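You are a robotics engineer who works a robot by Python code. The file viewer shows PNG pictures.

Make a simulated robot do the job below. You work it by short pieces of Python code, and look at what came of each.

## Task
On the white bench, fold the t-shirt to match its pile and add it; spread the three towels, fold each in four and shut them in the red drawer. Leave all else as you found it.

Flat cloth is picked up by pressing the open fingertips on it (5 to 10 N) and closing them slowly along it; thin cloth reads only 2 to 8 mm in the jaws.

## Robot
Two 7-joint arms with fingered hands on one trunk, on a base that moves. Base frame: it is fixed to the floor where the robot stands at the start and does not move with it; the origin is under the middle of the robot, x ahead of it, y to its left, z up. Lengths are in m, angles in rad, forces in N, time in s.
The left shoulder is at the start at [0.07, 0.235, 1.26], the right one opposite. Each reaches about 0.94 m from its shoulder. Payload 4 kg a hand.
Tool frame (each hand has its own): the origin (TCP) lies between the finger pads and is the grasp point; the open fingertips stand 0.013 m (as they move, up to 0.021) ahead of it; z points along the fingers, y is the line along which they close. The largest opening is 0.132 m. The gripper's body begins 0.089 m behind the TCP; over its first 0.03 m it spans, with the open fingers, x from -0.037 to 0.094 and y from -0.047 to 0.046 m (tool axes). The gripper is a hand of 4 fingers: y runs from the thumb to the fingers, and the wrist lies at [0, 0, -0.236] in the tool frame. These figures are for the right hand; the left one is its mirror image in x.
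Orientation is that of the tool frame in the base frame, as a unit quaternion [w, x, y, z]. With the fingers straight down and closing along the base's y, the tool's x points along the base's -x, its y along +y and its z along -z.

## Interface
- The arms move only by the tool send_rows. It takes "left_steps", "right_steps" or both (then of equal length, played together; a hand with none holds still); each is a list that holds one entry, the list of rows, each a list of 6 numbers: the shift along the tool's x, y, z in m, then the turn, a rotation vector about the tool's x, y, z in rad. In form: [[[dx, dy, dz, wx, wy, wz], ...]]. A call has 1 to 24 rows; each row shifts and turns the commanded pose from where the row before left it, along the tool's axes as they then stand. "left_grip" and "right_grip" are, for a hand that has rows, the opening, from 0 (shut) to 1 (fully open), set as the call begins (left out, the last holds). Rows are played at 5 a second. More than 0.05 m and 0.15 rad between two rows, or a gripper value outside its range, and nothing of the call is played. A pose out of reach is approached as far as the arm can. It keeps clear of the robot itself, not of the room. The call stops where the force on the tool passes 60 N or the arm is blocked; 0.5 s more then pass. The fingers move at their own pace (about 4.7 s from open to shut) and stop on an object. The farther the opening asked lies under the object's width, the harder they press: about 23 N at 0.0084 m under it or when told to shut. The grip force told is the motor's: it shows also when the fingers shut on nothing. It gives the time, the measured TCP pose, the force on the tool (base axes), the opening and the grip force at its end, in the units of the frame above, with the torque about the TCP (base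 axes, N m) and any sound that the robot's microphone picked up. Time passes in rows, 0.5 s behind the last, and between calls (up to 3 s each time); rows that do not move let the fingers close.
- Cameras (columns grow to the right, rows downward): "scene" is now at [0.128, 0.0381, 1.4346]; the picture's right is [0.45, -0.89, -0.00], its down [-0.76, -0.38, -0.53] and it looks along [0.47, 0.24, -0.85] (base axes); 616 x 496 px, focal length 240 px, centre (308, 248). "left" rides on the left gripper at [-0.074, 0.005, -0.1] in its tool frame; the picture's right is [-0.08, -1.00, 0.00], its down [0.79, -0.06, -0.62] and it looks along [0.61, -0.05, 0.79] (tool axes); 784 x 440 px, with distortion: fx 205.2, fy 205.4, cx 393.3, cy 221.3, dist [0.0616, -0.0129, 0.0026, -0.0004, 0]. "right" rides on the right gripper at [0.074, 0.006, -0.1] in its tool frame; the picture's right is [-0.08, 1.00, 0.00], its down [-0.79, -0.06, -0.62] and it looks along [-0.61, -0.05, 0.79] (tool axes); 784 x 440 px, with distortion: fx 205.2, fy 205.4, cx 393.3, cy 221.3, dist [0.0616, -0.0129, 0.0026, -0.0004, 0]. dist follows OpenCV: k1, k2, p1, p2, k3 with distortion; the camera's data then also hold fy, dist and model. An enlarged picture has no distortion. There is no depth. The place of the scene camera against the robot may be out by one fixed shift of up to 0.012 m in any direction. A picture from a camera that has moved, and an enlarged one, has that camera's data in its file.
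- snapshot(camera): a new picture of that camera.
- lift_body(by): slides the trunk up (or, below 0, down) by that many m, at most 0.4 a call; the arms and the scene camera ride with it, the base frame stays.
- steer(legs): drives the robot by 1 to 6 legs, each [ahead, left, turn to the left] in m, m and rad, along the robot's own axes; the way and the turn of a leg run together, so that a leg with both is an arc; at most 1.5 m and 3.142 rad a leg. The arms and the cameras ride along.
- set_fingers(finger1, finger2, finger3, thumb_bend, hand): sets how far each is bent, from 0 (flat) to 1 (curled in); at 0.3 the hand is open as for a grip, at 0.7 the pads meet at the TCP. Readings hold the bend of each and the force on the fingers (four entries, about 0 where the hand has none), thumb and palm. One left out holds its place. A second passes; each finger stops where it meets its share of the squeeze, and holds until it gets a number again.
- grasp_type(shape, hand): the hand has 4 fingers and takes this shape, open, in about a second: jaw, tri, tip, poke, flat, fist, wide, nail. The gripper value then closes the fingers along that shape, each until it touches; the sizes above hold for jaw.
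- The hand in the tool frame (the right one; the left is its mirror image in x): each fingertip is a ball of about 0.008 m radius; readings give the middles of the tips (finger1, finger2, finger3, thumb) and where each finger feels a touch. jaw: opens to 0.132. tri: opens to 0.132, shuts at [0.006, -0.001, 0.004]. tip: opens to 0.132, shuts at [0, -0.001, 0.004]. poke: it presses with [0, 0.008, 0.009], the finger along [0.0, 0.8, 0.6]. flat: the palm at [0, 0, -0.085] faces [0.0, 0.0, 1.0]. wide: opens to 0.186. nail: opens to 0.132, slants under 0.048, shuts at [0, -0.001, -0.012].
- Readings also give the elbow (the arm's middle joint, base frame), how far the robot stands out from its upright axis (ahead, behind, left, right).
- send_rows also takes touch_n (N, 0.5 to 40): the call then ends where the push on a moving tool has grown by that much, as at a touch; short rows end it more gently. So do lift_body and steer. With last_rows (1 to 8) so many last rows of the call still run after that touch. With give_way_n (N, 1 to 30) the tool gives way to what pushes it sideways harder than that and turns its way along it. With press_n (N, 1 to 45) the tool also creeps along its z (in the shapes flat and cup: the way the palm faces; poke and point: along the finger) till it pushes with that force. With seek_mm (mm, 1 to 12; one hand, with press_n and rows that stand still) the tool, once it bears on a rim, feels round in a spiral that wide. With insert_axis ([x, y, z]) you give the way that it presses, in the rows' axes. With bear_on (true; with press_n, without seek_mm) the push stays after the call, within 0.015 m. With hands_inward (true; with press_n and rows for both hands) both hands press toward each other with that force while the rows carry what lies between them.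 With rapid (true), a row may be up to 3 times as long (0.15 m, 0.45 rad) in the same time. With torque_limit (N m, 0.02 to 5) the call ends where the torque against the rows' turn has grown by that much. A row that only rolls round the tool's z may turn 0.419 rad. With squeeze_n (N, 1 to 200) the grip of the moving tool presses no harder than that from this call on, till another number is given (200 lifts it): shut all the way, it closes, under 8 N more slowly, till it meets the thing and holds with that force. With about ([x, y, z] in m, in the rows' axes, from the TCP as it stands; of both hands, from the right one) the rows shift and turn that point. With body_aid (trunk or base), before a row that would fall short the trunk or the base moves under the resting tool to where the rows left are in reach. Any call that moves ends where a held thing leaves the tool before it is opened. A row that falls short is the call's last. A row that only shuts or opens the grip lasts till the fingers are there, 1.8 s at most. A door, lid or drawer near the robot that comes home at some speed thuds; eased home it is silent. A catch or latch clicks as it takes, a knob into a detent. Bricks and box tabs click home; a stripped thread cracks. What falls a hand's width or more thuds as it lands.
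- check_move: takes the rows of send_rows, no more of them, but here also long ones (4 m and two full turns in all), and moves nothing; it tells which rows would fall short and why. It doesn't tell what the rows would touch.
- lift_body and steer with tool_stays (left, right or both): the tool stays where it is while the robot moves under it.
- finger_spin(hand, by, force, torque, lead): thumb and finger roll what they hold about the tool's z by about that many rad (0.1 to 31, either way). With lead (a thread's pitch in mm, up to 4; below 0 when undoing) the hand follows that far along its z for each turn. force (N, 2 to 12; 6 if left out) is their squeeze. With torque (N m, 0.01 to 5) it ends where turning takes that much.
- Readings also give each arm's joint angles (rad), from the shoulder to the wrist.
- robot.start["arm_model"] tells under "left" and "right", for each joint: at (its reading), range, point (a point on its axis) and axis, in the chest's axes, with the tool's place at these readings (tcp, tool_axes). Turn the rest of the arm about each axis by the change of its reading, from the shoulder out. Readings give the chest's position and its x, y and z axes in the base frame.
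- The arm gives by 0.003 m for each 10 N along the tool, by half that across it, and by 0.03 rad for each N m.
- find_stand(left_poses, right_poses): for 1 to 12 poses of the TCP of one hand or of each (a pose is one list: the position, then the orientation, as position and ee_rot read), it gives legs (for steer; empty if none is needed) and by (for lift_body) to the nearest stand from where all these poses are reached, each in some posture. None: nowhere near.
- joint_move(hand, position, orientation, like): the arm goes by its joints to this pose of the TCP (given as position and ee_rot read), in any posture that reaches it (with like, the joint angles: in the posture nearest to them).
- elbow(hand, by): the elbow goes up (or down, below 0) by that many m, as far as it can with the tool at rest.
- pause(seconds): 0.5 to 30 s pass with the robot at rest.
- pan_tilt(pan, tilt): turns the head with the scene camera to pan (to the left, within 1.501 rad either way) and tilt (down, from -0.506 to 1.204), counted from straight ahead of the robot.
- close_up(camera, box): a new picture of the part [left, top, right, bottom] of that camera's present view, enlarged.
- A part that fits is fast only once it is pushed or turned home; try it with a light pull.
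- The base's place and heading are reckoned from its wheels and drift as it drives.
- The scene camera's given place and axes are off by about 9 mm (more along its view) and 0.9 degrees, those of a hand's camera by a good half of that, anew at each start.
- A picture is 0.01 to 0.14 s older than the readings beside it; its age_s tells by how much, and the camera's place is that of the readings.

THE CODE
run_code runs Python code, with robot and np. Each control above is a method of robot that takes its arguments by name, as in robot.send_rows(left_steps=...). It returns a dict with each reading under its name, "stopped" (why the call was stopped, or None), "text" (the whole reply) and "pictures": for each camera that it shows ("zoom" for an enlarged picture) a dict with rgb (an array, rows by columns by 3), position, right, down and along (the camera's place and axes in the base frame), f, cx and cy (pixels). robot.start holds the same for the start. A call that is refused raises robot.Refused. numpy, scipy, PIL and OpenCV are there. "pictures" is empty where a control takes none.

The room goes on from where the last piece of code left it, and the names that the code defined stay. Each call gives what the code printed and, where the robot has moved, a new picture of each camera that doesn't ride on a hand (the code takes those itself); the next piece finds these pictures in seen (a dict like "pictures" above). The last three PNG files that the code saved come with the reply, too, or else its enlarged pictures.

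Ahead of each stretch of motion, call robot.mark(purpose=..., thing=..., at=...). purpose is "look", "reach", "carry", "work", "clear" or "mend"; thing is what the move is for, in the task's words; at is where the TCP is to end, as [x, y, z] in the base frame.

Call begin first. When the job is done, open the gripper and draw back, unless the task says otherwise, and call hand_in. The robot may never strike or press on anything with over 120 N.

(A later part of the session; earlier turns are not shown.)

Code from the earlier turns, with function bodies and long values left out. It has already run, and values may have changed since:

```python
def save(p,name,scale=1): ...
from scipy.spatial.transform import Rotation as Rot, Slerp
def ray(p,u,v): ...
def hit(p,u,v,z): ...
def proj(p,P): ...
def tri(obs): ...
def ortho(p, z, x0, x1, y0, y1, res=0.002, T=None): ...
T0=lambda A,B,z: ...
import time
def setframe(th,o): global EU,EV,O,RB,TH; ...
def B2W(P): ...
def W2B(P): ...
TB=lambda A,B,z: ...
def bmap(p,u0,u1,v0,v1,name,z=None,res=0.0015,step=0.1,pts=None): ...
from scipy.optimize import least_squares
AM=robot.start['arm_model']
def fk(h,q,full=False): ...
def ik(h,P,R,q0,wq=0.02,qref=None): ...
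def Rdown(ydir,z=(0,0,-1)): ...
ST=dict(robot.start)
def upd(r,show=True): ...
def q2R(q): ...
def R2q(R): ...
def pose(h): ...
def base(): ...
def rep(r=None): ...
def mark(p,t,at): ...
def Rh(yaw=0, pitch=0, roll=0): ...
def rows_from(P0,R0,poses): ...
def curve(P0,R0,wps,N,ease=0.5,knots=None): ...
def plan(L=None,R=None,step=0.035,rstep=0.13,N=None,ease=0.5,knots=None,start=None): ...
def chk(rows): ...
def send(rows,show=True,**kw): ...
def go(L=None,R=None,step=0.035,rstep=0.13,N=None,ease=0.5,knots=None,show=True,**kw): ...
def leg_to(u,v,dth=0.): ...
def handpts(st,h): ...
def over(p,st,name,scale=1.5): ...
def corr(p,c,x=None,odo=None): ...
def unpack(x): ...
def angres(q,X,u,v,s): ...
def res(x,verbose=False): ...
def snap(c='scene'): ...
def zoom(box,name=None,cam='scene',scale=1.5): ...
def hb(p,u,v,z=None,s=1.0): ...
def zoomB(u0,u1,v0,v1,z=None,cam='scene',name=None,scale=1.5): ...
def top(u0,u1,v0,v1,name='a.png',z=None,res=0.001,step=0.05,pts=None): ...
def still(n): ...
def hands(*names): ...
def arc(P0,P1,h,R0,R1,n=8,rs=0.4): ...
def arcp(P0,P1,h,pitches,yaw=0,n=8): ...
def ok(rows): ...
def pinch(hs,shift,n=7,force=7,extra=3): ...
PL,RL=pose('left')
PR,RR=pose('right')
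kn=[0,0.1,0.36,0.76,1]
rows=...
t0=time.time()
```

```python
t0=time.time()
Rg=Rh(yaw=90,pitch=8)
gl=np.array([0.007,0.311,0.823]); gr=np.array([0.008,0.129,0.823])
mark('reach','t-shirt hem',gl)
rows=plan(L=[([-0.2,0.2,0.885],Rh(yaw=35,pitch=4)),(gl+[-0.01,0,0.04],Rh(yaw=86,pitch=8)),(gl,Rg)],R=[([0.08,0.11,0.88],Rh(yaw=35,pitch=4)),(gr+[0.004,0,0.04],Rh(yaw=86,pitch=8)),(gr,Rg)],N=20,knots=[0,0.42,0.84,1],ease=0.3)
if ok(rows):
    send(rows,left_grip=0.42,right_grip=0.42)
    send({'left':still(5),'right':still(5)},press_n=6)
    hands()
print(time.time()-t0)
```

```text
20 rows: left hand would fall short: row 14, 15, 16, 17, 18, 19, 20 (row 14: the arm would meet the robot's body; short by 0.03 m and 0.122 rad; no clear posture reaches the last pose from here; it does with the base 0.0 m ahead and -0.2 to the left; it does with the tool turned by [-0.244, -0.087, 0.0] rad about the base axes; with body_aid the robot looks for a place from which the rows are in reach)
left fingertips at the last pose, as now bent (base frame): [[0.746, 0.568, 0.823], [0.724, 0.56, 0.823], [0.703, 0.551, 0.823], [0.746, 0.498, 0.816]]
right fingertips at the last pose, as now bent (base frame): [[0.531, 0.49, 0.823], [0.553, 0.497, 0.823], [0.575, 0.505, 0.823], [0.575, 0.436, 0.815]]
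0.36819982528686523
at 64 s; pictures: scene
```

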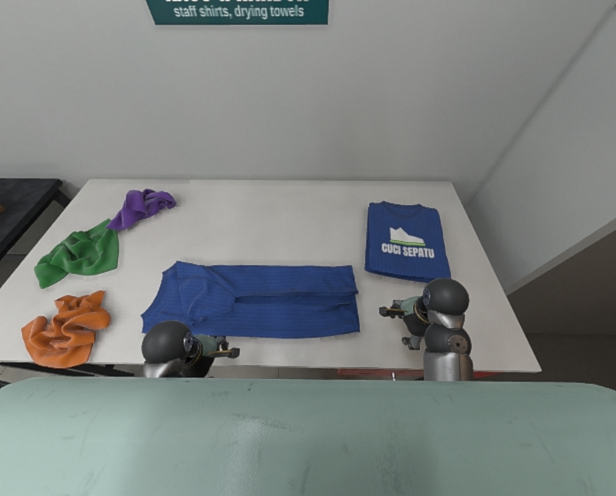

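```python
def probe(L=None,R=None,n=12):
    rows={}
    for h,w in(('left',L),('right',R)):
        if w is not None:
            P0,R0=pose(h); rows[h]=rows_from(P0,R0,curve(P0,R0,w,n,0))
    t=robot.check_move(**{h+'_steps':[x] for h,x in rows.items()})['text']
    return ' | '.join(l[:170] for l in t.split('\n') if 'fingertips' not in l)
for du in(0.04,0.08,0.12,0.16):
    s=np.array([-du,0,0])
    print(du,probe(L=[(gl+s,Rg)],R=[(gr+s,Rg)]))
for du in(0.16,0.2,0.24):
    s=np.array([-du,0,0]); Re=Rh(yaw=90,pitch=-15)
    print('end',du,probe(L=[(gl+s,Re)],R=[(gr+s,Re)]))
```

```text
0.04 left hand would fall short: row 11, 12 (row 11: the arm would meet the robot's body; short by 0.029 m and 0.105 rad; the last pose is in reach with the trunk moved by -0.
0.08 left hand would fall short: row 12 (row 12: the arm would meet the robot's body; short by 0.037 m and 0.14 rad; the last pose is in reach with the trunk moved by -0.05 m;
0.12 every row is in reach
0.16 every row is in reach
end 0.16 left hand would fall short: row 10, 11, 12 (row 10: the arm would meet the robot's body; short by 0.022 m and 0.087 rad; another posture of the arm reaches the last pose; | right hand would fall short: row 11, 12 (row 11: the arm would meet the other arm; short by 0.022 m and 0.122 rad; another posture of the arm reaches the last pose; with 
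end 0.2 left hand would fall short: row 10, 11 (row 10: the arm would meet the robot's body; short by 0.008 m and 0.035 rad; another posture of the arm reaches the last pose; wit | right hand would fall short: row 10, 11 (row 10: the arm would meet the other arm; short by 0.006 m and 0.035 rad; another posture of the arm reaches the last pose; with 
end 0.24 every row is in reach
at 64 s; pictures: scene
```

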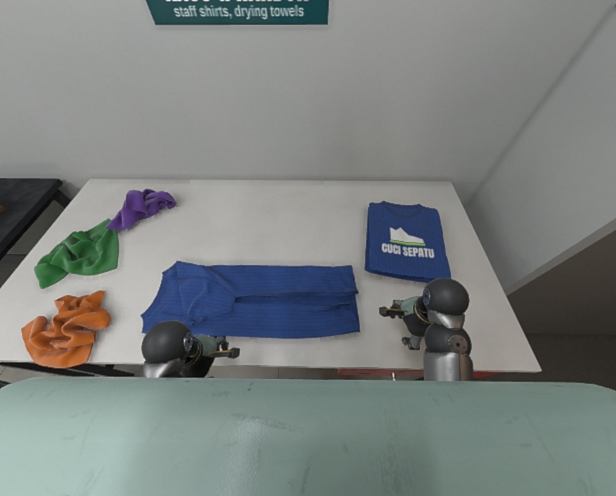

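```python
def chest():
    return np.array(ST['chest position']),np.array(ST['chest axes']).T
print(np.array(ST['chest axes']),ST['robot x, y, heading'])
def toC(P,R):
    c,A=chest(); A=A.T if A[1,0]*np.sin(ST['robot x, y, heading'][2])<0 else A
    return A.T@(B2W(P)-c),A.T@RB@R
def swivel(h,q):
    _,_,pts,_=fk(h,q,True); s,e,w=pts[1],pts[3],pts[5]; n=(w-s)/np.linalg.norm(w-s)
    dn=np.array([0,0,-1.]);dn-=n*(dn@n);dn/=np.linalg.norm(dn); out=np.cross(n,dn)*(1 if h=='left' else -1)
    return np.arctan2((e-s)@out,(e-s)@dn)
def iks(h,P,R,psi,q0=None,inC=False):
    Pc,Rc=(P,R) if inC else toC(P,R); rng=np.array(AM[h]['range']); best=None
    for q7 in([None] if q0 is not None else[-2,0,2]):
        qi=np.array(q0 if q0 is not None else [0.5,0.5,-0.6,1.6,-0.5,-1.4,q7],float)
        def f(q):
            p,r=fk(h,q); return np.r_[(p-Pc)*10,Rot.from_matrix(r@Rc.T).as_rotvec()*2,0.1*(swivel(h,q)-np.radians(psi))]
        s=least_squares(f,np.clip(qi,rng[:,0]+1e-3,rng[:,1]-1e-3),bounds=(rng[:,0],rng[:,1]))
        if best is None or s.cost<best.cost: best=s
    p,r,pts,_=fk(h,best.x,True)
    return best.x,round(float(np.linalg.norm(p-Pc)),4),round(float(np.linalg.norm(Rot.from_matrix(r@Rc.T).as_rotvec())),3),round(float(np.degrees(swivel(h,best.x)))),pts[3].round(2)
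for h in('left','right'):
    print(h,toC(*pose(h))[0],fk(h,ST[h+'_joint angles'])[0],np.degrees(swivel(h,ST[h+'_joint angles'])))
for psi in(30,45,60):
    print(psi,iks('left',gl+[0,0,0.04],Rg,psi),'\n  ',iks('right',gr+[0,0,0.04],Rg,psi))
```

```text
[[ 0.9389  0.3442  0.0002]
 [-0.3442  0.9389  0.0008]
 [ 0.0001 -0.0008  1.    ]] [0.1872, 0.4594, 0.352]
left [ 0.2208  0.2503 -0.4722] [ 0.2182  0.2495 -0.4712] -3.9198066806293617
right [ 0.3212 -0.2551 -0.4656] [ 0.3189 -0.2561 -0.464 ] -2.8695542217987873
30 (array([ 0.6992, -0.4014, -0.496 ,  0.7867, -0.6833, -1.6781,  2.8722]), 0.0005, 0.004, 15, array([ 0.29,  0.09, -0.22])) 
   (array([ 0.0669,  0.3789, -0.8016,  2.0834,  1.1878, -2.0071, -1.8546]), 0.0, 0.001, 25, array([ 0.11, -0.34, -0.33]))
45 (array([ 0.8402, -0.4014, -0.5157,  0.5884, -1.0942, -1.5314, -3.002 ]), 0.0027, 0.021, 35, array([ 0.32,  0.08, -0.19])) 
   (array([ 0.0726,  0.3843, -0.8119,  2.0834,  1.2014, -2.0071, -1.8575]), 0.0002, 0.003, 26, array([ 0.11, -0.35, -0.33]))
60 (array([ 0.8914, -0.4014, -0.5659,  0.5242, -1.1719, -1.4523, -2.9076]), 0.003, 0.024, 45, array([ 0.33,  0.08, -0.17])) 
   (array([ 0.8399,  0.7032, -1.3026,  2.0529, -1.4661, -0.5391,  1.2117]), 0.0001, 0.001, 81, array([ 0.28, -0.44, -0.18]))
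at 64 s; pictures: none, as the robot has not moved
```

```python
def asif(stand,P,R):
    # pose seen from a would-be stand, put in the same place against the robot as it stands now
    b=base(); Rz=Rot.from_euler('z',b[2]-stand[2]).as_matrix()
    return (Rz@(np.array(P,float)-[stand[0],stand[1],0])+[b[0],b[1],0],Rz@R)
def probe_at(stand,L=None,R=None,n=16):
    f=lambda w:None if w is None else [asif(stand,*x) for x in w]
    return probe(f(L),f(R),n)
for hd,x,y in((-25,0.48,0.0),(-30,0.48,0.0),(-35,0.48,-0.02),(-40,0.5,-0.03)):
    a=np.radians(hd); fw=np.array([-np.sin(a),np.cos(a)]); lf=np.array([-np.cos(a),-np.sin(a)])
    c=np.array([0.007,0.22])-fw*x-lf*y; st=[c[0],c[1],a]
    print(hd,np.round(st,3),probe_at(st,L=[(gl,Rg)],R=[(gr,Rg)]))
    for du in(0.1,0.16):
        s=np.array([-du,0,0.05]); Re=Rh(yaw=90,pitch=-12)
        print('   ',du,probe_at(st,L=[(gl,Rg),(gl+s,Re)],R=[(gr,Rg),(gr+s,Re)],n=24))
```

```text
-25 [-0.196 -0.215 -0.436] every row is in reach
    0.1 right hand would fall short: row 24 (row 24: the arm would meet the other arm; short by 0.027 m and 0.07 rad; another posture of the arm reaches the last pose; with body_
    0.16 right hand would fall short: row 22, 23, 24 (row 22: the arm would meet the other arm; short by 0.015 m and 0.035 rad; another posture of the arm reaches the last pose; w
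-30 [-0.233 -0.196 -0.524] every row is in reach
    0.1 every row is in reach
    0.16 right hand would fall short: row 24 (row 24: the arm would meet the other arm; short by 0.025 m and 0.035 rad; another posture of the arm reaches the last pose; with body
-35 [-0.285 -0.162 -0.611] every row is in reach
    0.1 every row is in reach
    0.16 right hand would fall short: row 24 (row 24: joint 6 at its end (1 is at the shoulder); short by 0.008 m and 0.017 rad; another posture of the arm reaches the last pose; 
-40 [-0.337 -0.144 -0.698] every row is in reach
    0.1 every row is in reach
    0.16 every row is in reach
at 64 s; pictures: scene
```

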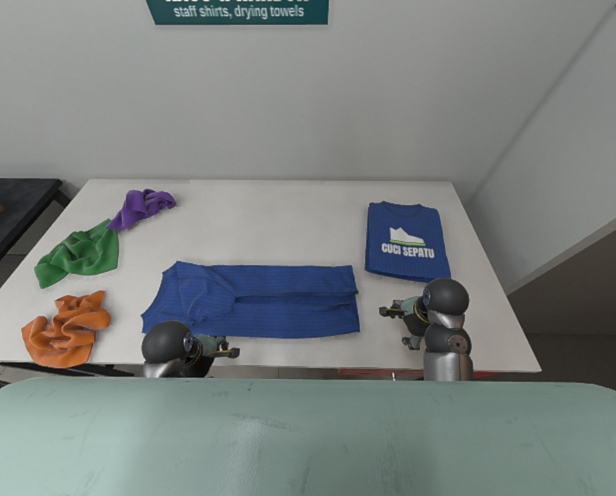

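```python
b=base()
for hd,du0,dv0 in((-20,0,0),(-24,-0.02,0),(-26,-0.05,0)):
    st=[b[0]+du0,b[1]+dv0,np.radians(hd)]
    print(hd,probe_at(st,L=[(gl,Rg)],R=[(gr,Rg)]))
    s1=np.array([-0.05,0,0.07]); s2=np.array([-0.11,0,0.02]); R1_=Rh(yaw=90,pitch=3); Re=Rh(yaw=90,pitch=-8)
    print('   ',probe_at(st,L=[(gl,Rg),(gl+s1,R1_),(gl+s2,Re)],R=[(gr,Rg),(gr+s1,R1_),(gr+s2,Re)],n=24))
```

```text
-20 every row is in reach
    right hand would fall short: row 23, 24 (row 23: the arm would meet the robot's body; short by 0.005 m and 0.017 rad; another posture of the arm reaches the last pose; wi
-24 every row is in reach
    right hand would fall short: row 24 (row 24: the arm would meet the robot's body; short by 0.037 m and 0.07 rad; another posture of the arm reaches the last pose; with bo
-26 every row is in reach
    right hand would fall short: row 24 (row 24: the arm would meet the other arm; short by 0.028 m and 0.052 rad; another posture of the arm reaches the last pose; with body
at 64 s; pictures: scene
```

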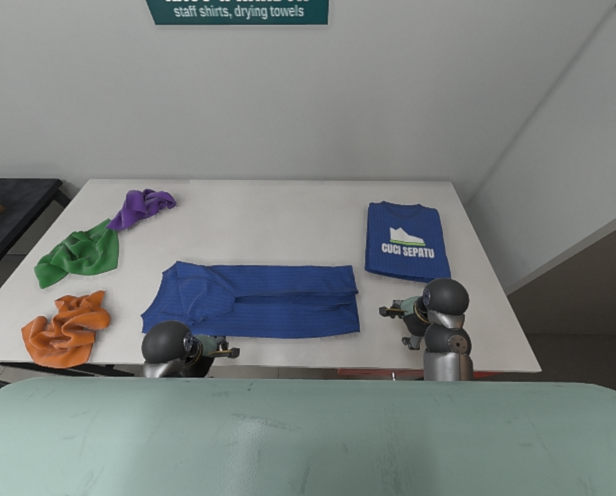

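```python
t0=time.time()
mark('reach','t-shirt hem',gl)
r=upd(robot.steer(legs=[leg_to(-0.165,-0.235,np.radians(-24))]))
p=top(-0.3,0.55,-0.05,0.5,res=0.001)
print(time.time()-t0)
```

```text
t=65.5 stopped=None base=[-0.16  -0.239 -0.405] chestz=1.349
  l P=[-0.307   0.0639  0.8772] y=[0.39 0.92 0.  ] z=[ 0.  0. -1.] F=[-0.  -0.3  0.8] op=0.0476 gf=0.0 ff=[0.0, 0.1, 0.0, 0.0, 0.0, 0.0] q=[-0.71 -0.13  0.12  2.51 -0.09 -1.78 -0.09]
  r P=[ 0.1969 -0.042   0.8839] y=[0.39 0.92 0.06] z=[ 0.02  0.06 -1.  ] F=[0.  0.  0.3] op=0.0472 gf=0.0 ff=[0.1, 0.0, 0.0, 0.0, 0.0, 0.1] q=[-0.4  -0.08  0.11  2.35 -0.06 -1.88 -0.08]
2.9375836849212646
at 66 s; pictures: scene, a.png
```

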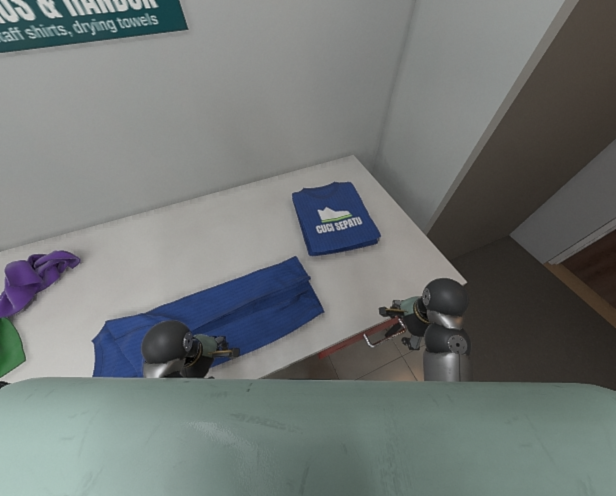

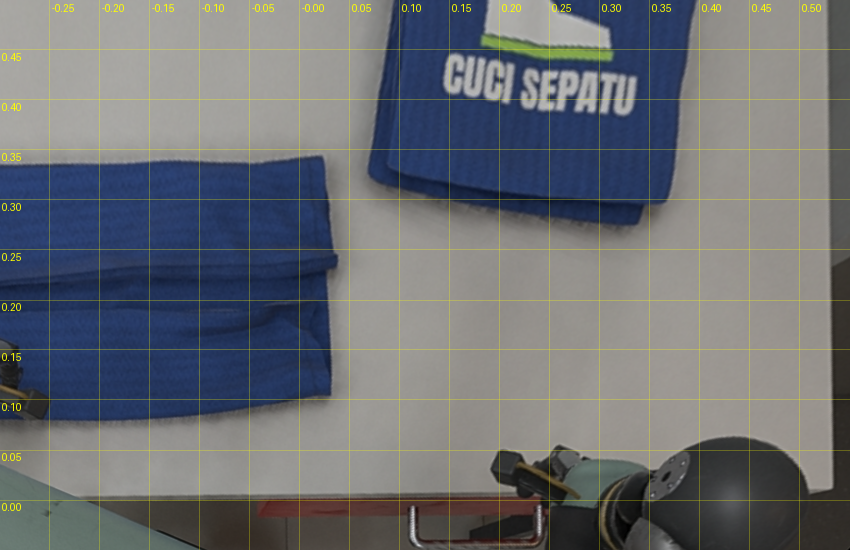

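```python
t0=time.time()
gl=np.array([-0.004,0.315,0.823]); gr=np.array([0.002,0.131,0.823])
rows=plan(L=[([-0.17,0.23,0.882],Rh(yaw=25,pitch=4)),(gl+[-0.01,0,0.035],Rh(yaw=86,pitch=8)),(gl,Rg)],R=[([0.10,0.06,0.878],Rh(yaw=25,pitch=4)),(gr+[0.004,0,0.035],Rh(yaw=86,pitch=8)),(gr,Rg)],N=20,knots=[0,0.42,0.86,1],ease=0.25)
if ok(rows):
    send(rows,left_grip=0.42,right_grip=0.42)
    send({'left':still(5),'right':still(5)},press_n=6)
    hands()
print(time.time()-t0)
```

```text
20 rows: every row is in reach
left fingertips at the last pose, as now bent (base frame): [[0.745, 0.579, 0.822], [0.723, 0.571, 0.822], [0.702, 0.563, 0.822], [0.746, 0.51, 0.815]]
right fingertips at the last pose, as now bent (base frame): [[0.531, 0.496, 0.823], [0.552, 0.503, 0.823], [0.574, 0.511, 0.823], [0.575, 0.442, 0.815]]
t=71.1 stopped=None base=[-0.16  -0.239 -0.405] chestz=1.350
  l P=[-0.0045  0.3152  0.8222] y=[-0.99  0.    0.14] z=[-0.14 -0.   -0.99] F=[0.  0.  0.4] op=0.0547 gf=0.1 ff=[0.0, 0.0, 0.0, 0.0, 0.0, 0.0] q=[ 0.5  -0.1  -0.52  1.16  0.38 -1.76  2.09]
  r P=[0.0013 0.131  0.8223] y=[-0.99 -0.    0.14] z=[-0.14 -0.   -0.99] F=[ 0.2 -0.1  0.2] op=0.0547 gf=0.0 ff=[0.0, 0.0, 0.0, 0.0, 0.0, 0.0] q=[-0.03 -0.13 -0.44  1.78  0.04 -1.8  -1.58]
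   left joints allow a turn about the tool's z of [6.283, -1.571]
   right joints allow a turn about the tool's z of [5.411, 0.0]
t=72.5 stopped=None base=[-0.16  -0.239 -0.405] chestz=1.350
  l P=[-0.0043  0.3155  0.8213] y=[-0.99  0.    0.13] z=[-0.13 -0.   -0.99] F=[-0.1 -1.5  6.6] op=0.0541 gf=0.0 ff=[0.0, 0.1, 0.0, 0.0, 6.0, 0.0] q=[ 0.49 -0.1  -0.51  1.15  0.38 -1.75  2.08]
  r P=[0.0013 0.1311 0.8189] y=[-0.99 -0.    0.13] z=[-0.13  0.   -0.99] F=[ 0.7 -0.6  4.6] op=0.0549 gf=0.0 ff=[0.1, 0.1, 0.0, 0.0, 4.0, 0.0] q=[-0.03 -0.12 -0.44  1.77  0.04 -1.78 -1.57]
   left_mean force [-0.8, -0.6, 4.49]
   left_touch [None, None, None, [0.0017, -0.0412, 0.0141]]
   right_mean force [-0.31, -0.79, 3.8]
   right_touch [None, None, None, [0.0009, -0.0427, 0.0142]]
   left joints allow a turn about the tool's z of [6.283, -1.571]
   right joints allow a turn about the tool's z of [5.411, 0.0]
66.27491998672485
at 73 s; pictures: scene, h.png
```

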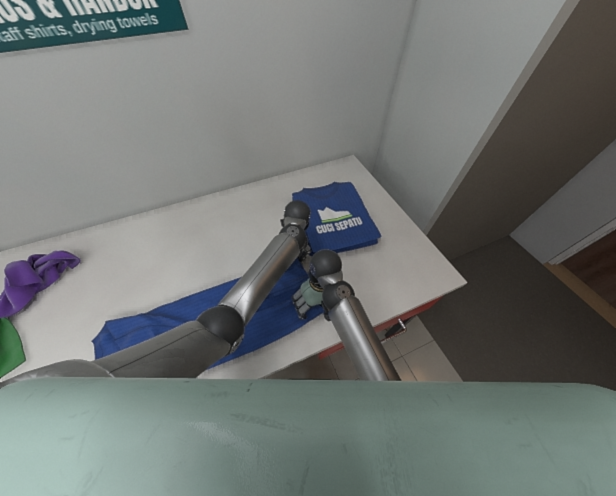

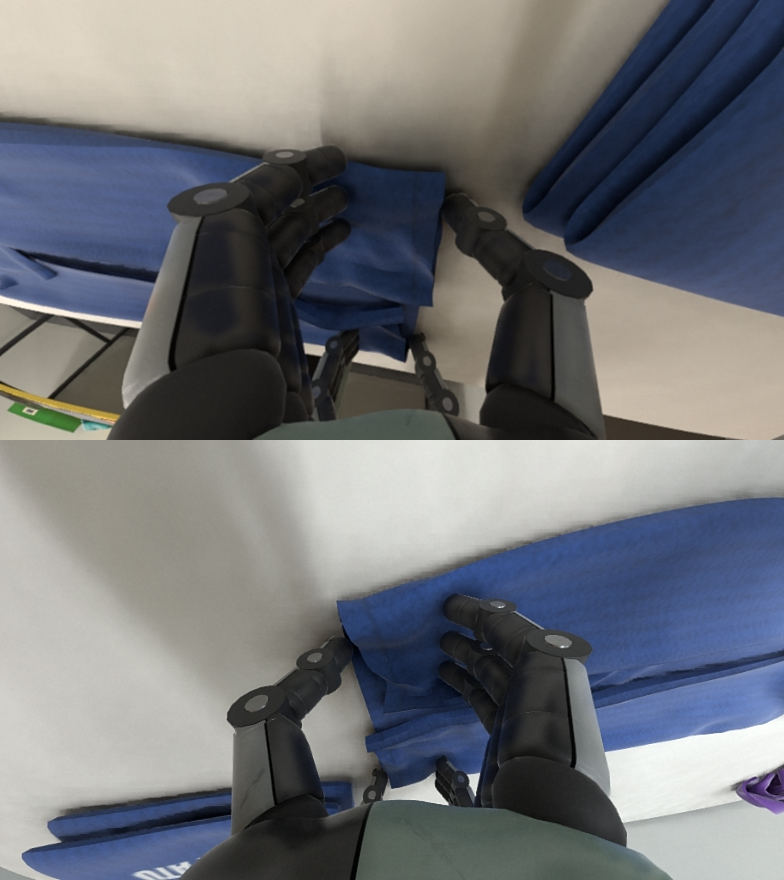

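```python
t0=time.time()
def pinch2(D,n=8,force=7,extra=4,**kw):
    rows={}
    for h,d in D.items():
        P,R=pose(h); dt=R.T@np.array(d,float)/n
        rows[h]=[[float(dt[0]),float(dt[1]),float(dt[2]),0,0,0]]*n+still(extra)
    r=send(rows,press_n=force,**{h+'_grip':0 for h in D},**kw)
    for h in D:
        t=np.array(ST[h+'_fingertips']); print(h,'gap f2-thumb %.4f'%np.linalg.norm(t[1]-t[3]),t[:,1])
    return r
mark('work','t-shirt hem',gl+[-0.024,0,-0.006])
pinch2({'left':[-0.023,0,-0.004],'right':[-0.023,0,-0.004]})
hands()
print(time.time()-t0)
```

```text
t=75.4 stopped=None base=[-0.16  -0.239 -0.405] chestz=1.350
  l P=[-0.0284  0.3162  0.8197] y=[-0.99  0.    0.14] z=[-0.14 -0.   -0.99] F=[-1.4 -0.6  7. ] op=0.0006 gf=23.4 ff=[0.1, 0.0, 0.0, 0.1, 0.1, 0.0] q=[ 0.46 -0.06 -0.51  1.22  0.39 -1.78  2.06]
  r P=[-0.0231  0.1325  0.8172] y=[-0.99 -0.    0.14] z=[-0.14  0.   -0.99] F=[-1.  -0.2  7.4] op=0.0004 gf=24.0 ff=[0.0, 0.0, 0.0, 0.0, 0.0, 0.1] q=[-0.03 -0.13 -0.49  1.75  0.04 -1.77 -1.53]
   left_mean force [-0.31, 0.29, 7.5]
   right_mean force [-0.69, 0.38, 7.29]
   left joints allow a turn about the tool's z of [6.283, -1.571]
   right joints allow a turn about the tool's z of [5.411, 0.0]
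left gap f2-thumb 0.0200 [-0.003   0.0064  0.0025 -0.0134]
right gap f2-thumb 0.0217 [ 0.0036  0.006   0.0025 -0.0156]
83.73784399032593
at 76 s; pictures: scene, h.png
```

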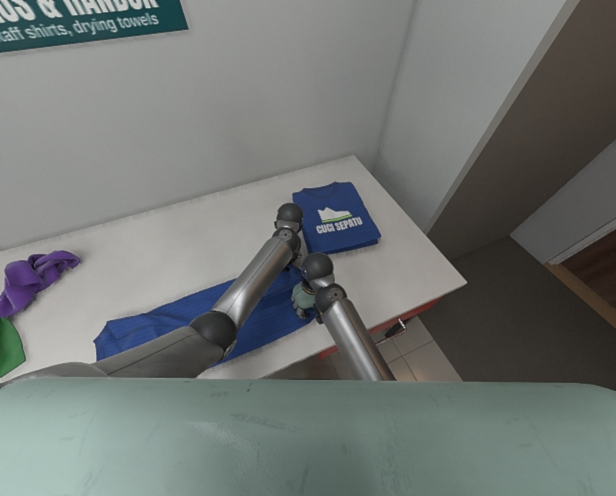

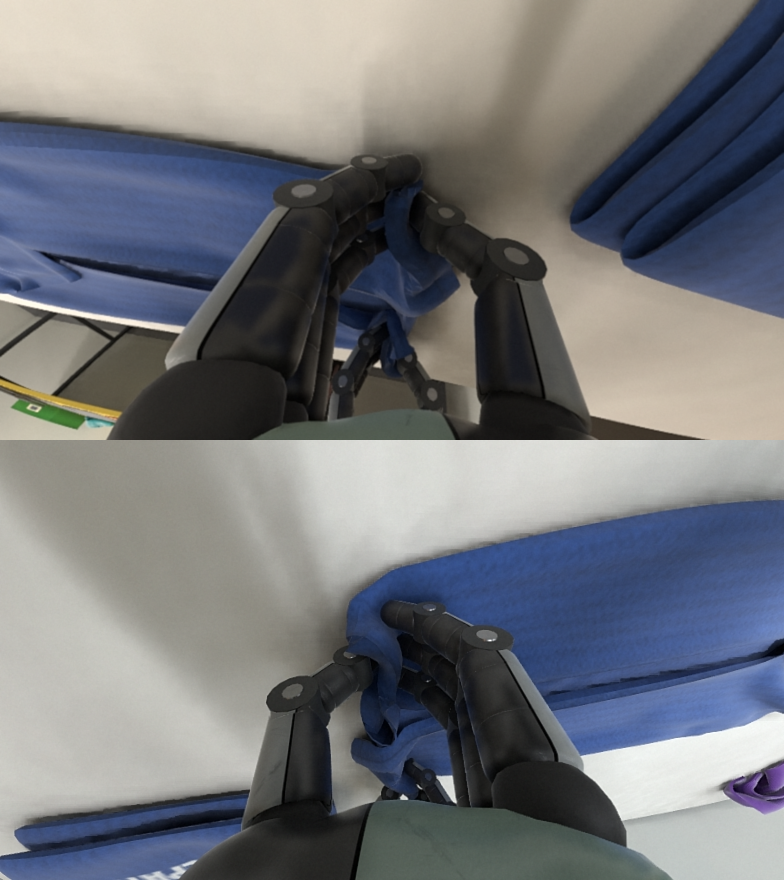

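```python
t0=time.time()
PL,_=pose('left');PR,_=pose('right'); HL0,HR0=PL.copy(),PR.copy()
mark('work','t-shirt',[-0.58,0.308,0.84])
R1_=Rh(yaw=90,pitch=4)
rows=plan(L=[(PL+[-0.006,0,0.035],Rh(yaw=90,pitch=7)),([PL[0]-0.045,PL[1]-0.002,0.895],R1_)],R=[(PR+[-0.006,0,0.035],Rh(yaw=90,pitch=7)),([PR[0]-0.045,PR[1]-0.004,0.895],R1_)],N=7)
if ok(rows):
    send(rows)
    hands()
print(time.time()-t0)
```

```text
7 rows: every row is in reach
left fingertips at the last pose, as now bent (base frame): [[0.734, 0.605, 0.89], [0.706, 0.613, 0.886], [0.688, 0.597, 0.889], [0.713, 0.594, 0.889]]
right fingertips at the last pose, as now bent (base frame): [[0.515, 0.528, 0.889], [0.534, 0.543, 0.886], [0.558, 0.542, 0.889], [0.541, 0.523, 0.888]]
t=78.2 stopped=None base=[-0.16  -0.239 -0.405] chestz=1.350
  l P=[-0.0732  0.313   0.8916] y=[-1.   -0.    0.08] z=[-0.08 -0.   -1.  ] F=[ 0.5 -1.6  0.6] op=0.0000 gf=22.9 ff=[0.0, 0.0, 0.1, 0.1, 0.0, 0.1] q=[ 0.39  0.06 -0.46  1.57  0.41 -1.99  2.  ]
  r P=[-0.0676  0.1266  0.8917] y=[-1.   -0.    0.07] z=[-0.07 -0.   -1.  ] F=[ 0.1  0.9 -0.3] op=0.0000 gf=23.0 ff=[0.0, 0.0, 0.0, 0.0, 0.0, 0.0] q=[ 0.06 -0.12 -0.7   1.88  0.04 -1.98 -1.31]
   left joints allow a turn about the tool's z of [2.269, -1.047]
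   right joints allow a turn about the tool's z of [4.538, 0.0]
79.88814353942871
at 78 s; pictures: scene, h.png
```

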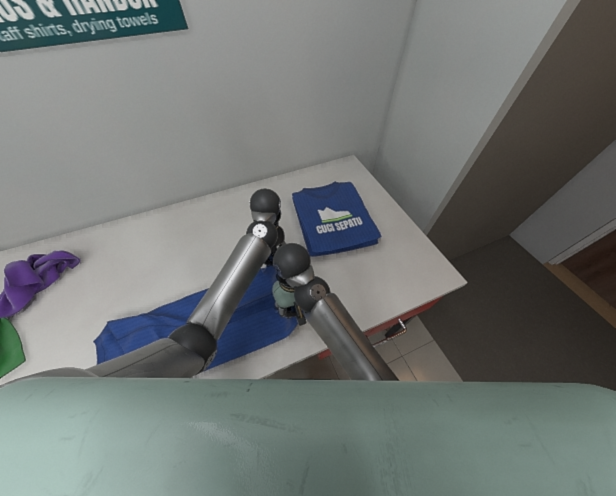

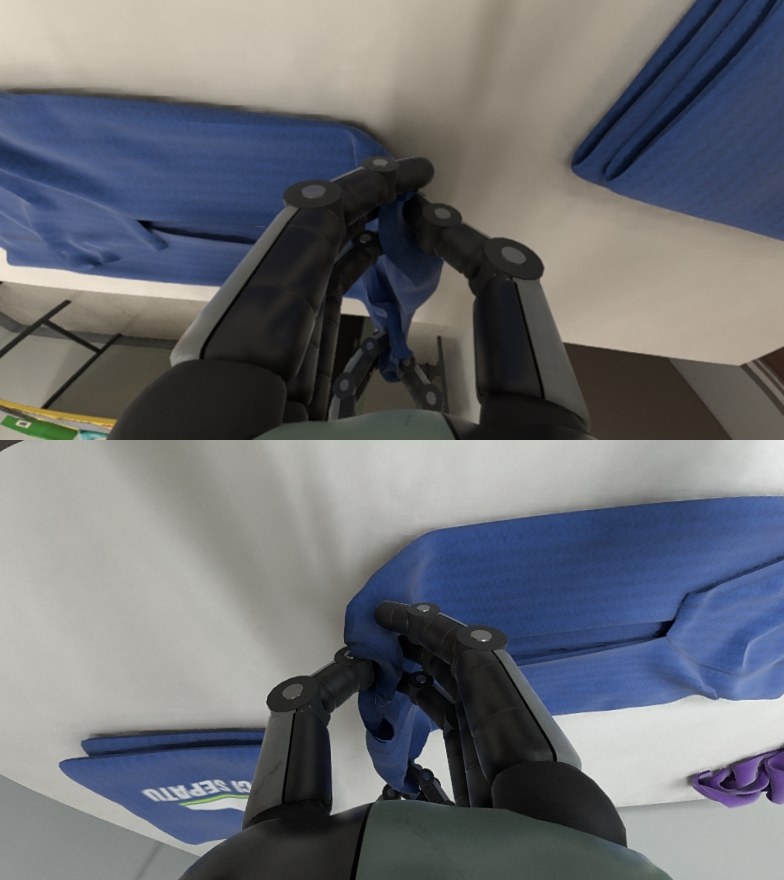

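```python
t0=time.time()
PL,RL=pose('left');PR,RR=pose('right')
for du,pt in((0.03,0),(0.045,0),(0.06,0),(0.045,-6)):
    print(du,pt,probe(L=[([PL[0]-du,PL[1],0.848],Rh(yaw=90,pitch=pt))],R=[([PR[0]-du,PR[1],0.848],Rh(yaw=90,pitch=pt))],n=8))
b=base()
r=upd(robot.steer(legs=[leg_to(b[0]-0.44,b[1]-0.004,b[2])]))
hands()
p=top(-0.8,0.1,-0.05,0.5,res=0.001)
print(time.time()-t0)
```

```text
0.03 0 every row is in reach
0.045 0 every row is in reach
0.06 0 every row is in reach
0.045 -6 every row is in reach
t=82.6 stopped=None base=[-0.604 -0.243 -0.411] chestz=1.350
  l P=[-0.5103  0.3047  0.8914] y=[-1.    0.    0.07] z=[-0.07 -0.   -1.  ] F=[ 0.1 -1.3  0.6] op=0.0000 gf=23.2 ff=[0.0, 0.0, 0.0, 0.0, 0.0, 0.1] q=[ 0.38  0.05 -0.45  1.58  0.41 -1.98  1.99]
  r P=[-0.5059  0.1185  0.892 ] y=[-1.    0.    0.07] z=[-0.07 -0.   -1.  ] F=[-0.2  0.8 -0.2] op=0.0000 gf=23.5 ff=[0.1, 0.0, 0.0, 0.0, 0.1, 0.1] q=[ 0.09 -0.08 -0.76  1.88  0.18 -1.98 -1.37]
137.50241208076477
at 83 s; pictures: scene, h.png, a.png
```

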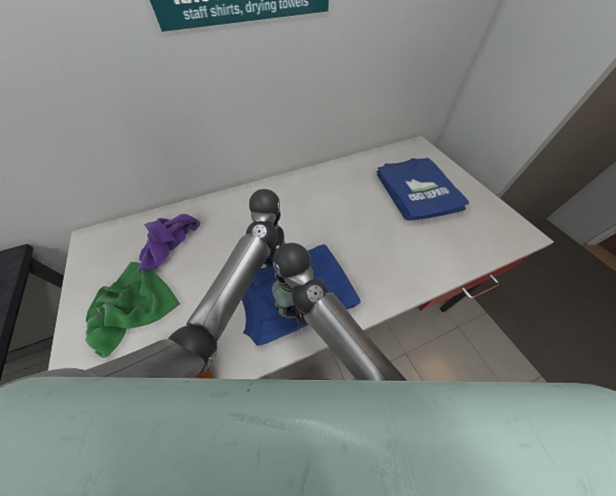

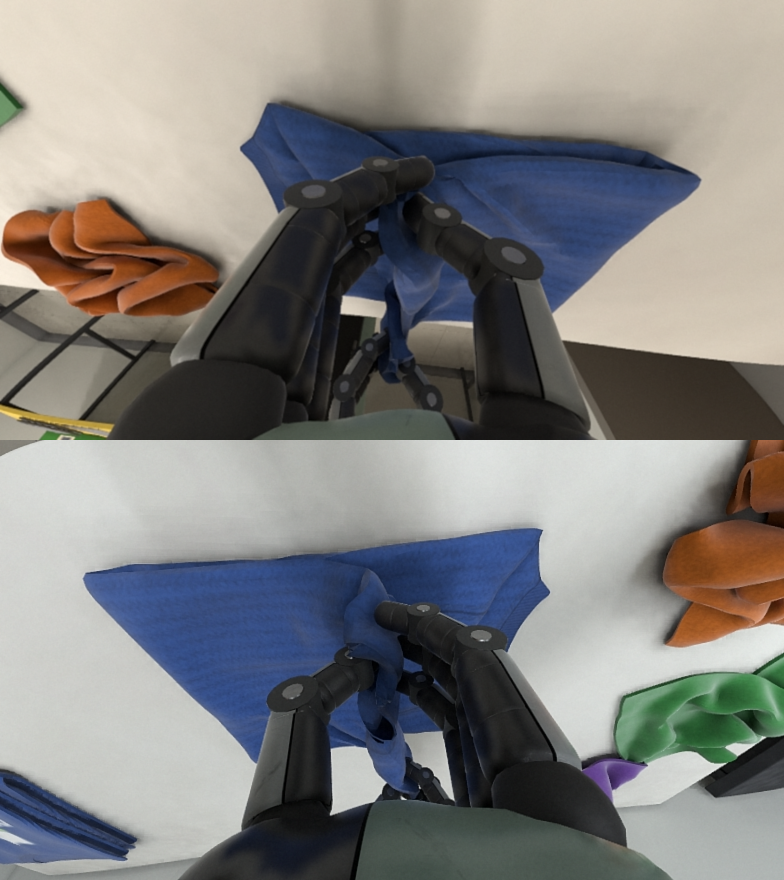

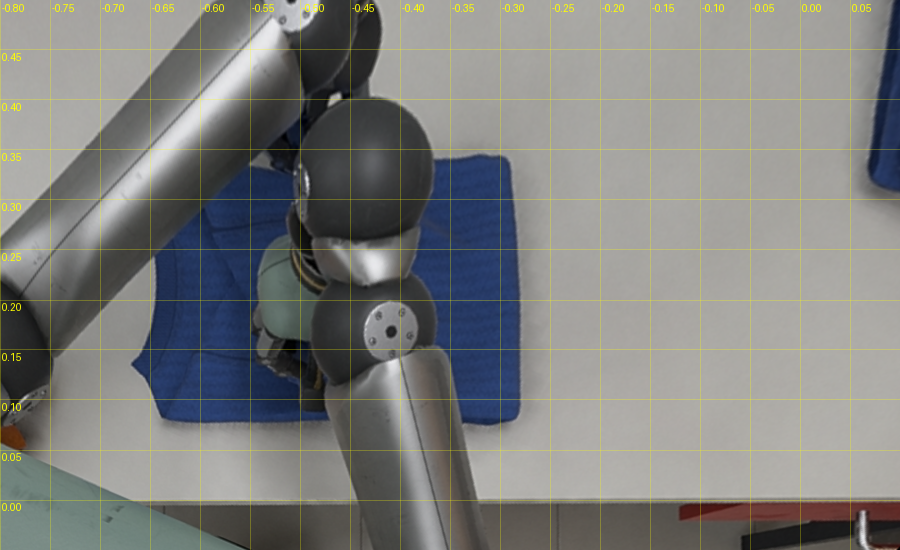

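```python
t0=time.time()
PL,RL=pose('left');PR,RR=pose('right')
Re=Rh(yaw=90,pitch=0)
rows=plan(L=[([-0.555,0.305,0.868],Re),([-0.580,0.305,0.836],Re)],R=[([-0.553,0.121,0.868],Re),([-0.581,0.121,0.836],Re)],N=7)
if ok(rows):
    send(rows)
    hands()
    p=top(-0.8,0.1,-0.05,0.5,z=0.815,res=0.001)
print(time.time()-t0)
```

```text
7 rows: right hand would fall short: row 7 (row 7: the arm would meet the robot's body; short by 0.01 m and 0.0 rad; the last pose is in reach with the trunk moved by -0.3 m; with body_aid the robot looks for a place from which the rows are in reach)
left fingertips at the last pose, as now bent (base frame): [[0.554, 1.078, 0.836], [0.527, 1.088, 0.829], [0.508, 1.071, 0.833], [0.533, 1.07, 0.834]]
right fingertips at the last pose, as now bent (base frame): [[0.336, 1.007, 0.834], [0.354, 1.024, 0.83], [0.38, 1.021, 0.834], [0.361, 1.005, 0.833]]
0.18880081176757812
at 83 s; pictures: scene
```

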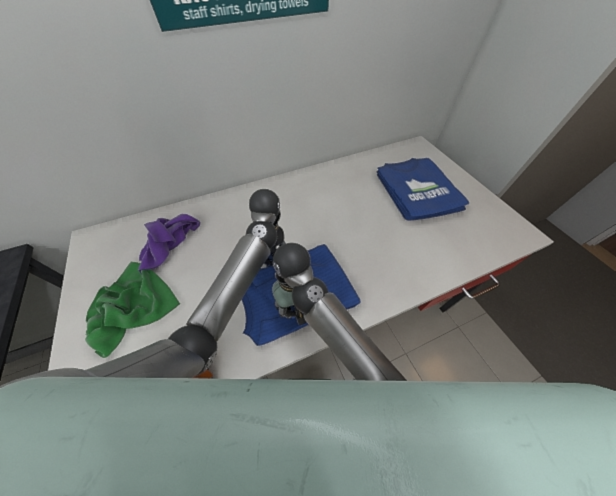

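```python
t0=time.time()
Re=Rh(yaw=90,pitch=6)
rows=plan(L=[([-0.555,0.305,0.868],Re),([-0.580,0.305,0.836],Re)],R=[([-0.553,0.121,0.868],Re),([-0.581,0.121,0.836],Re)],N=7)
if ok(rows):
    send(rows)
    hands()
    p=top(-0.8,0.1,-0.05,0.5,z=0.815,res=0.001)
print(time.time()-t0)
```

```text
7 rows: right hand would fall short: row 6, 7 (row 6: the arm would meet the robot's body; short by 0.006 m and 0.0 rad; the last pose is in reach with the trunk moved by 0.1 m; with body_aid the robot looks for a place from which the rows are in reach)
left fingertips at the last pose, as now bent (base frame): [[0.554, 1.078, 0.835], [0.527, 1.088, 0.83], [0.508, 1.071, 0.833], [0.533, 1.07, 0.833]]
right fingertips at the last pose, as now bent (base frame): [[0.336, 1.007, 0.834], [0.354, 1.025, 0.831], [0.38, 1.022, 0.834], [0.361, 1.006, 0.832]]
0.12757349014282227
at 83 s; pictures: scene
```

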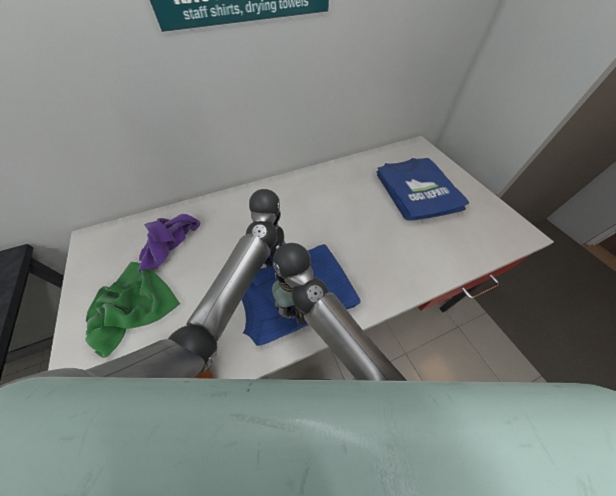

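```python
t0=time.time()
def reach(rows):
    n=len(next(iter(rows.values())))
    return 'fall short' not in robot.check_move(**{h+'_steps':[x[:24]] for h,x in rows.items()})['text']
good=None
for pt,ro in((-10,0),(-7,0),(-4,0),(-8,6),(-8,-6),(0,6),(0,-6)):
    Re=Rh(yaw=90,pitch=pt,roll=ro); Rm=Rh(yaw=90,pitch=pt*0.3,roll=ro*0.5)
    rows=plan(L=[([-0.553,0.305,0.866],Rm),([-0.580,0.305,0.836],Re)],R=[([-0.551,0.121,0.866],Rm),([-0.581,0.121,0.836],Re)],N=8)
    g_=reach(rows); print(pt,ro,g_)
    if g_ and good is None: good=rows
if good:
    send(good)
    hands()
    p=top(-0.8,0.1,-0.05,0.5,z=0.815,res=0.001)
print(time.time()-t0)
```

```text
-10 0 False
-7 0 False
-4 0 False
-8 6 False
-8 -6 False
0 6 False
0 -6 True
t=85.0 stopped=None base=[-0.604 -0.243 -0.411] chestz=1.350
  l P=[-0.5797  0.3046  0.8362] y=[-1.  0.  0.] z=[ 0.    0.11 -0.99] F=[ 0.8 -1.3  2.2] op=0.0000 gf=22.8 ff=[0.0, 0.0, 0.0, 0.0, 0.0, 0.1] q=[ 0.15  0.11 -0.31  1.71  0.44 -1.76  1.85]
  r P=[-0.581   0.1213  0.8355] y=[-1.   -0.    0.01] z=[-0.01  0.1  -0.99] F=[0.6 0.4 0. ] op=0.0000 gf=22.8 ff=[0.1, 0.0, 0.1, 0.0, 0.1, 0.0] q=[ 0.14 -0.06 -1.04  1.7   0.18 -1.74 -1.12]
   left joints allow a turn about the tool's z of [3.84, -0.175]
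   right joints allow a turn about the tool's z of [4.887, -1.222]
106.49577116966248
at 86 s; pictures: scene, h.png, a.png
```

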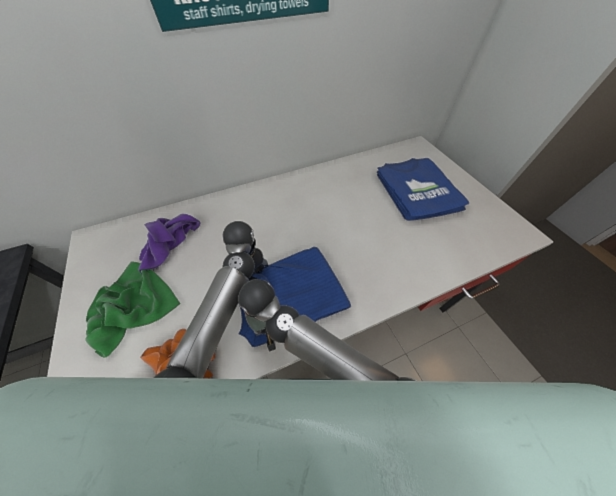

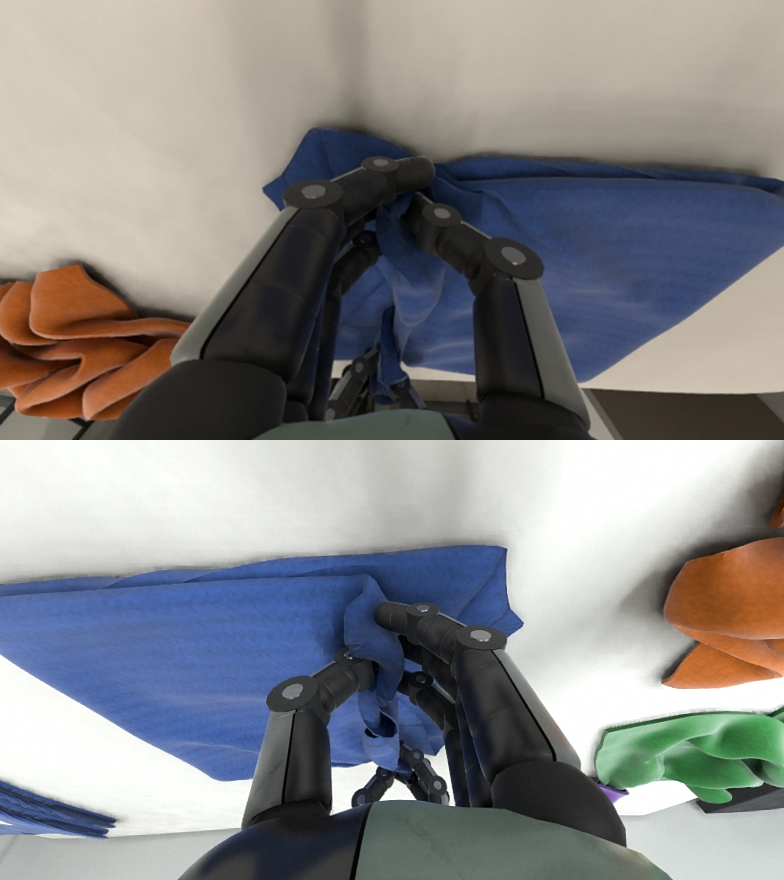

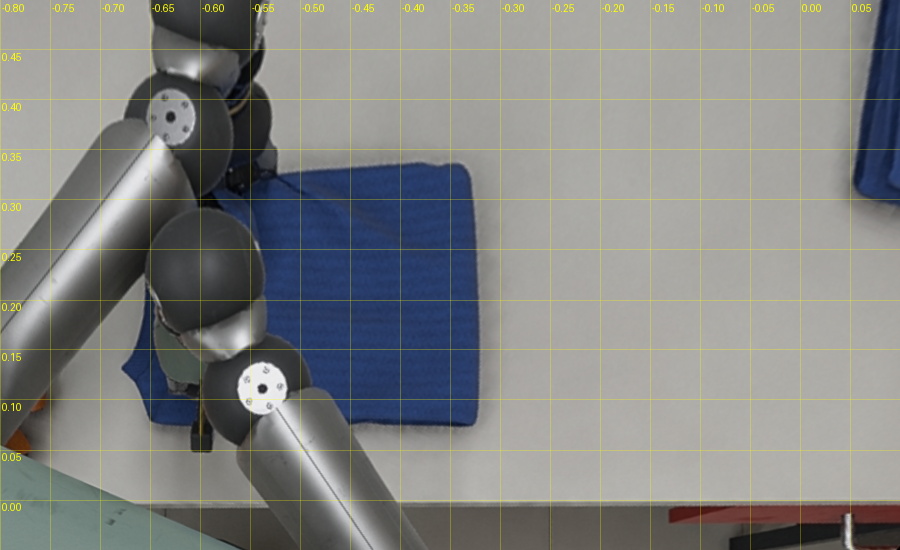

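```python
t0=time.time()
PL,RL=pose('left');PR,RR=pose('right')
mark('clear','t-shirt',PL+[0,0,0.1])
send({'left':still(3)+[[0,0,-0.002,0,0,0]]*3,'right':still(3)+[[0,0,-0.002,0,0,0]]*3},left_grip=0.38,right_grip=0.38)
r=upd(robot.lift_body(by=0.10))
hands()
p=top(-0.8,0.1,-0.05,0.5,z=0.815,res=0.001)
print(time.time()-t0)
```

```text
t=88.0 stopped=None base=[-0.604 -0.243 -0.411] chestz=1.350
  l P=[-0.58    0.3044  0.8423] y=[-1.  0.  0.] z=[-0.    0.1  -0.99] F=[-0.2 -0.   0.3] op=0.0503 gf=0.2 ff=[0.1, 0.1, 0.0, 0.1, 0.0, 0.0] q=[ 0.15  0.12 -0.32  1.73  0.44 -1.78  1.86]
  r P=[-0.5813  0.1206  0.842 ] y=[-1.   -0.    0.01] z=[-0.01  0.1  -0.99] F=[ 0.3 -0.3  0.3] op=0.0501 gf=0.1 ff=[0.0, 0.1, 0.0, 0.1, 0.1, 0.0] q=[ 0.14 -0.06 -1.04  1.72  0.18 -1.76 -1.11]
   left joints allow a turn about the tool's z of [3.665, -0.349]
   right joints allow a turn about the tool's z of [4.887, -1.222]
t=89.8 stopped=None base=[-0.604 -0.243 -0.411] chestz=1.450
  l P=[-0.5805  0.3048  0.9412] y=[-1.  0.  0.] z=[-0.    0.1  -0.99] F=[-0.2 -0.2  0.9] op=0.0503 gf=0.0 ff=[0.1, 0.1, 0.0, 0.0, 0.0, 0.0] q=[ 0.15  0.11 -0.31  1.73  0.42 -1.77  1.86]
  r P=[-0.5813  0.1204  0.9411] y=[-1. -0.  0.] z=[-0.    0.1  -0.99] F=[ 0.4 -0.5  0.2] op=0.0501 gf=0.1 ff=[0.0, 0.0, 0.0, 0.1, 0.0, 0.0] q=[ 0.15 -0.06 -1.05  1.72  0.22 -1.76 -1.14]
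128.4169955253601
at 90 s; pictures: scene, h.png, a.png
```

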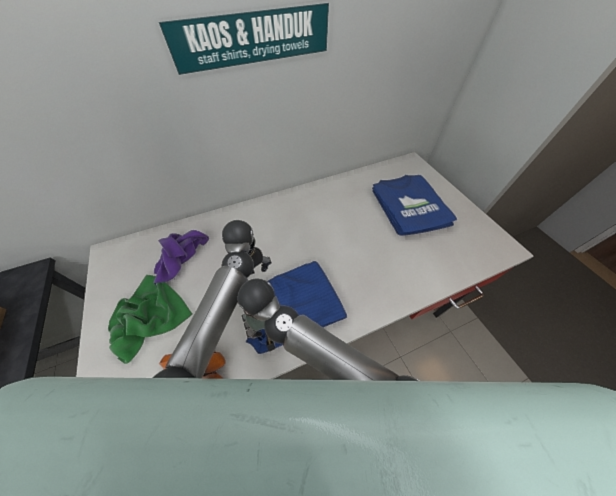

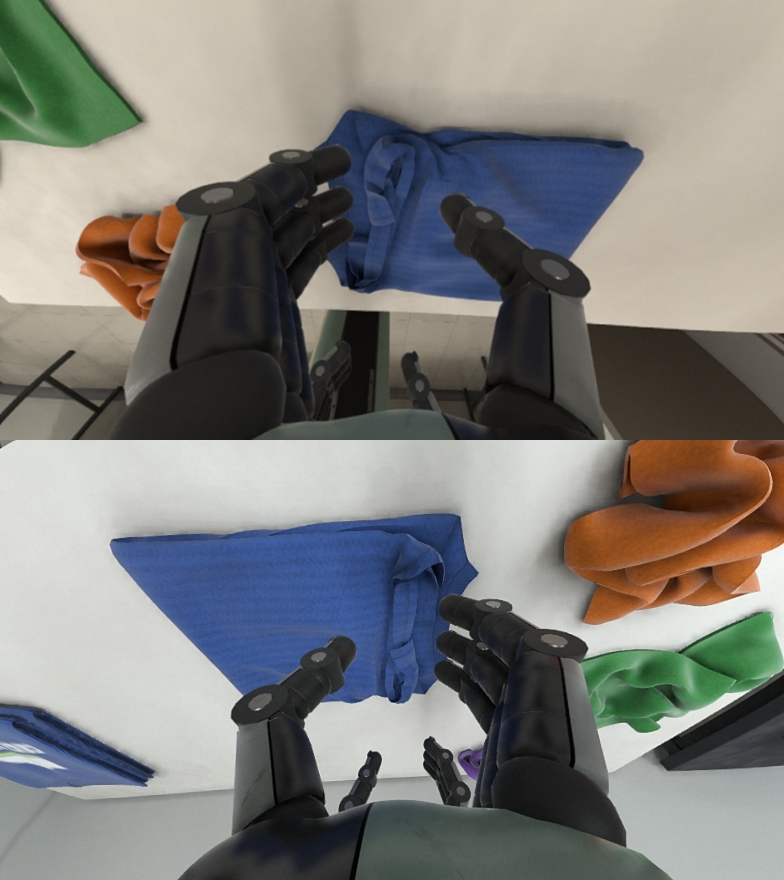

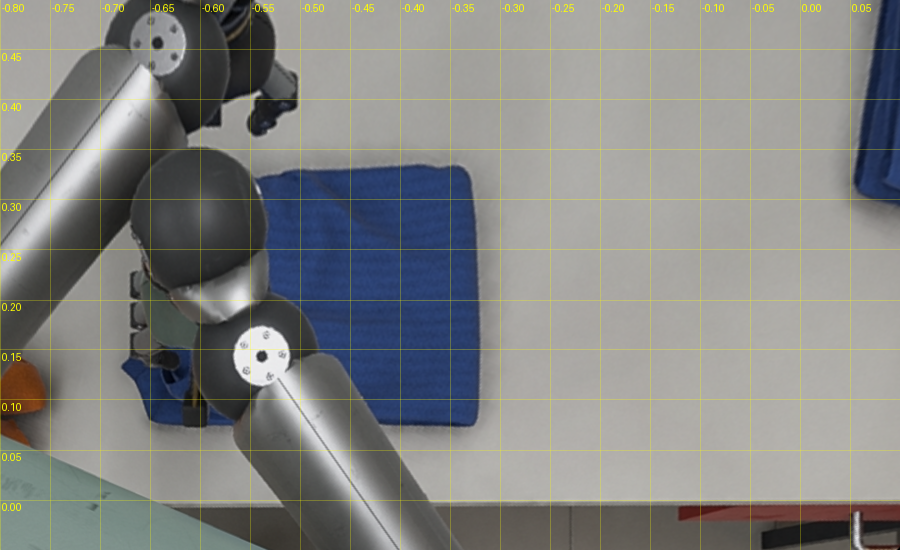

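```python
def pair(M,yaw,pitch,s,roll=0):
    a=np.radians(yaw); l=np.array([-np.cos(a),-np.sin(a),0]); M=np.array(M,float)
    return (M+l*s/2,Rh(yaw,pitch,-roll)),(M-l*s/2,Rh(yaw,pitch,roll))
def pairs(lst):
    ps=[pair(*x) for x in lst]; return dict(L=[p[0] for p in ps],R=[p[1] for p in ps])
SP=0.208
for st in ([-0.53,-0.19,np.radians(-25)],[-0.58,-0.17,np.radians(-32)],[-0.62,-0.15,np.radians(-38)]):
    hd=np.degrees(st[2])
    for roll in(0,4):
        g0=([-0.345,0.204,0.825],-90,-10,SP,roll)
        w=pairs([g0])
        # spin on the way, hands apart
        PLm,PRm=pair([-0.40,0.22,0.92],-60,0,0.30)
        Lw=[(PLm[0],Rh(0))]+w['L'];Rw=[(PRm[0],Rh(0))]+w['R']
        print(st,roll,probe_at(st,L=Lw,R=Rw,n=24))
```

```text
[-0.53, -0.19, np.float64(-0.4363323129985824)] 0 every row is in reach
[-0.53, -0.19, np.float64(-0.4363323129985824)] 4 right hand would fall short: row 23 (row 23: the arm would meet the robot's body; short by 0.006 m and 0.07 rad; another posture of the arm reaches the last pose; with bo
[-0.58, -0.17, np.float64(-0.5585053606381855)] 0 every row is in reach
[-0.58, -0.17, np.float64(-0.5585053606381855)] 4 every row is in reach
[-0.62, -0.15, np.float64(-0.6632251157578453)] 0 every row is in reach
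[-0.62, -0.15, np.float64(-0.6632251157578453)] 4 every row is in reach
at 90 s; pictures: scene
```

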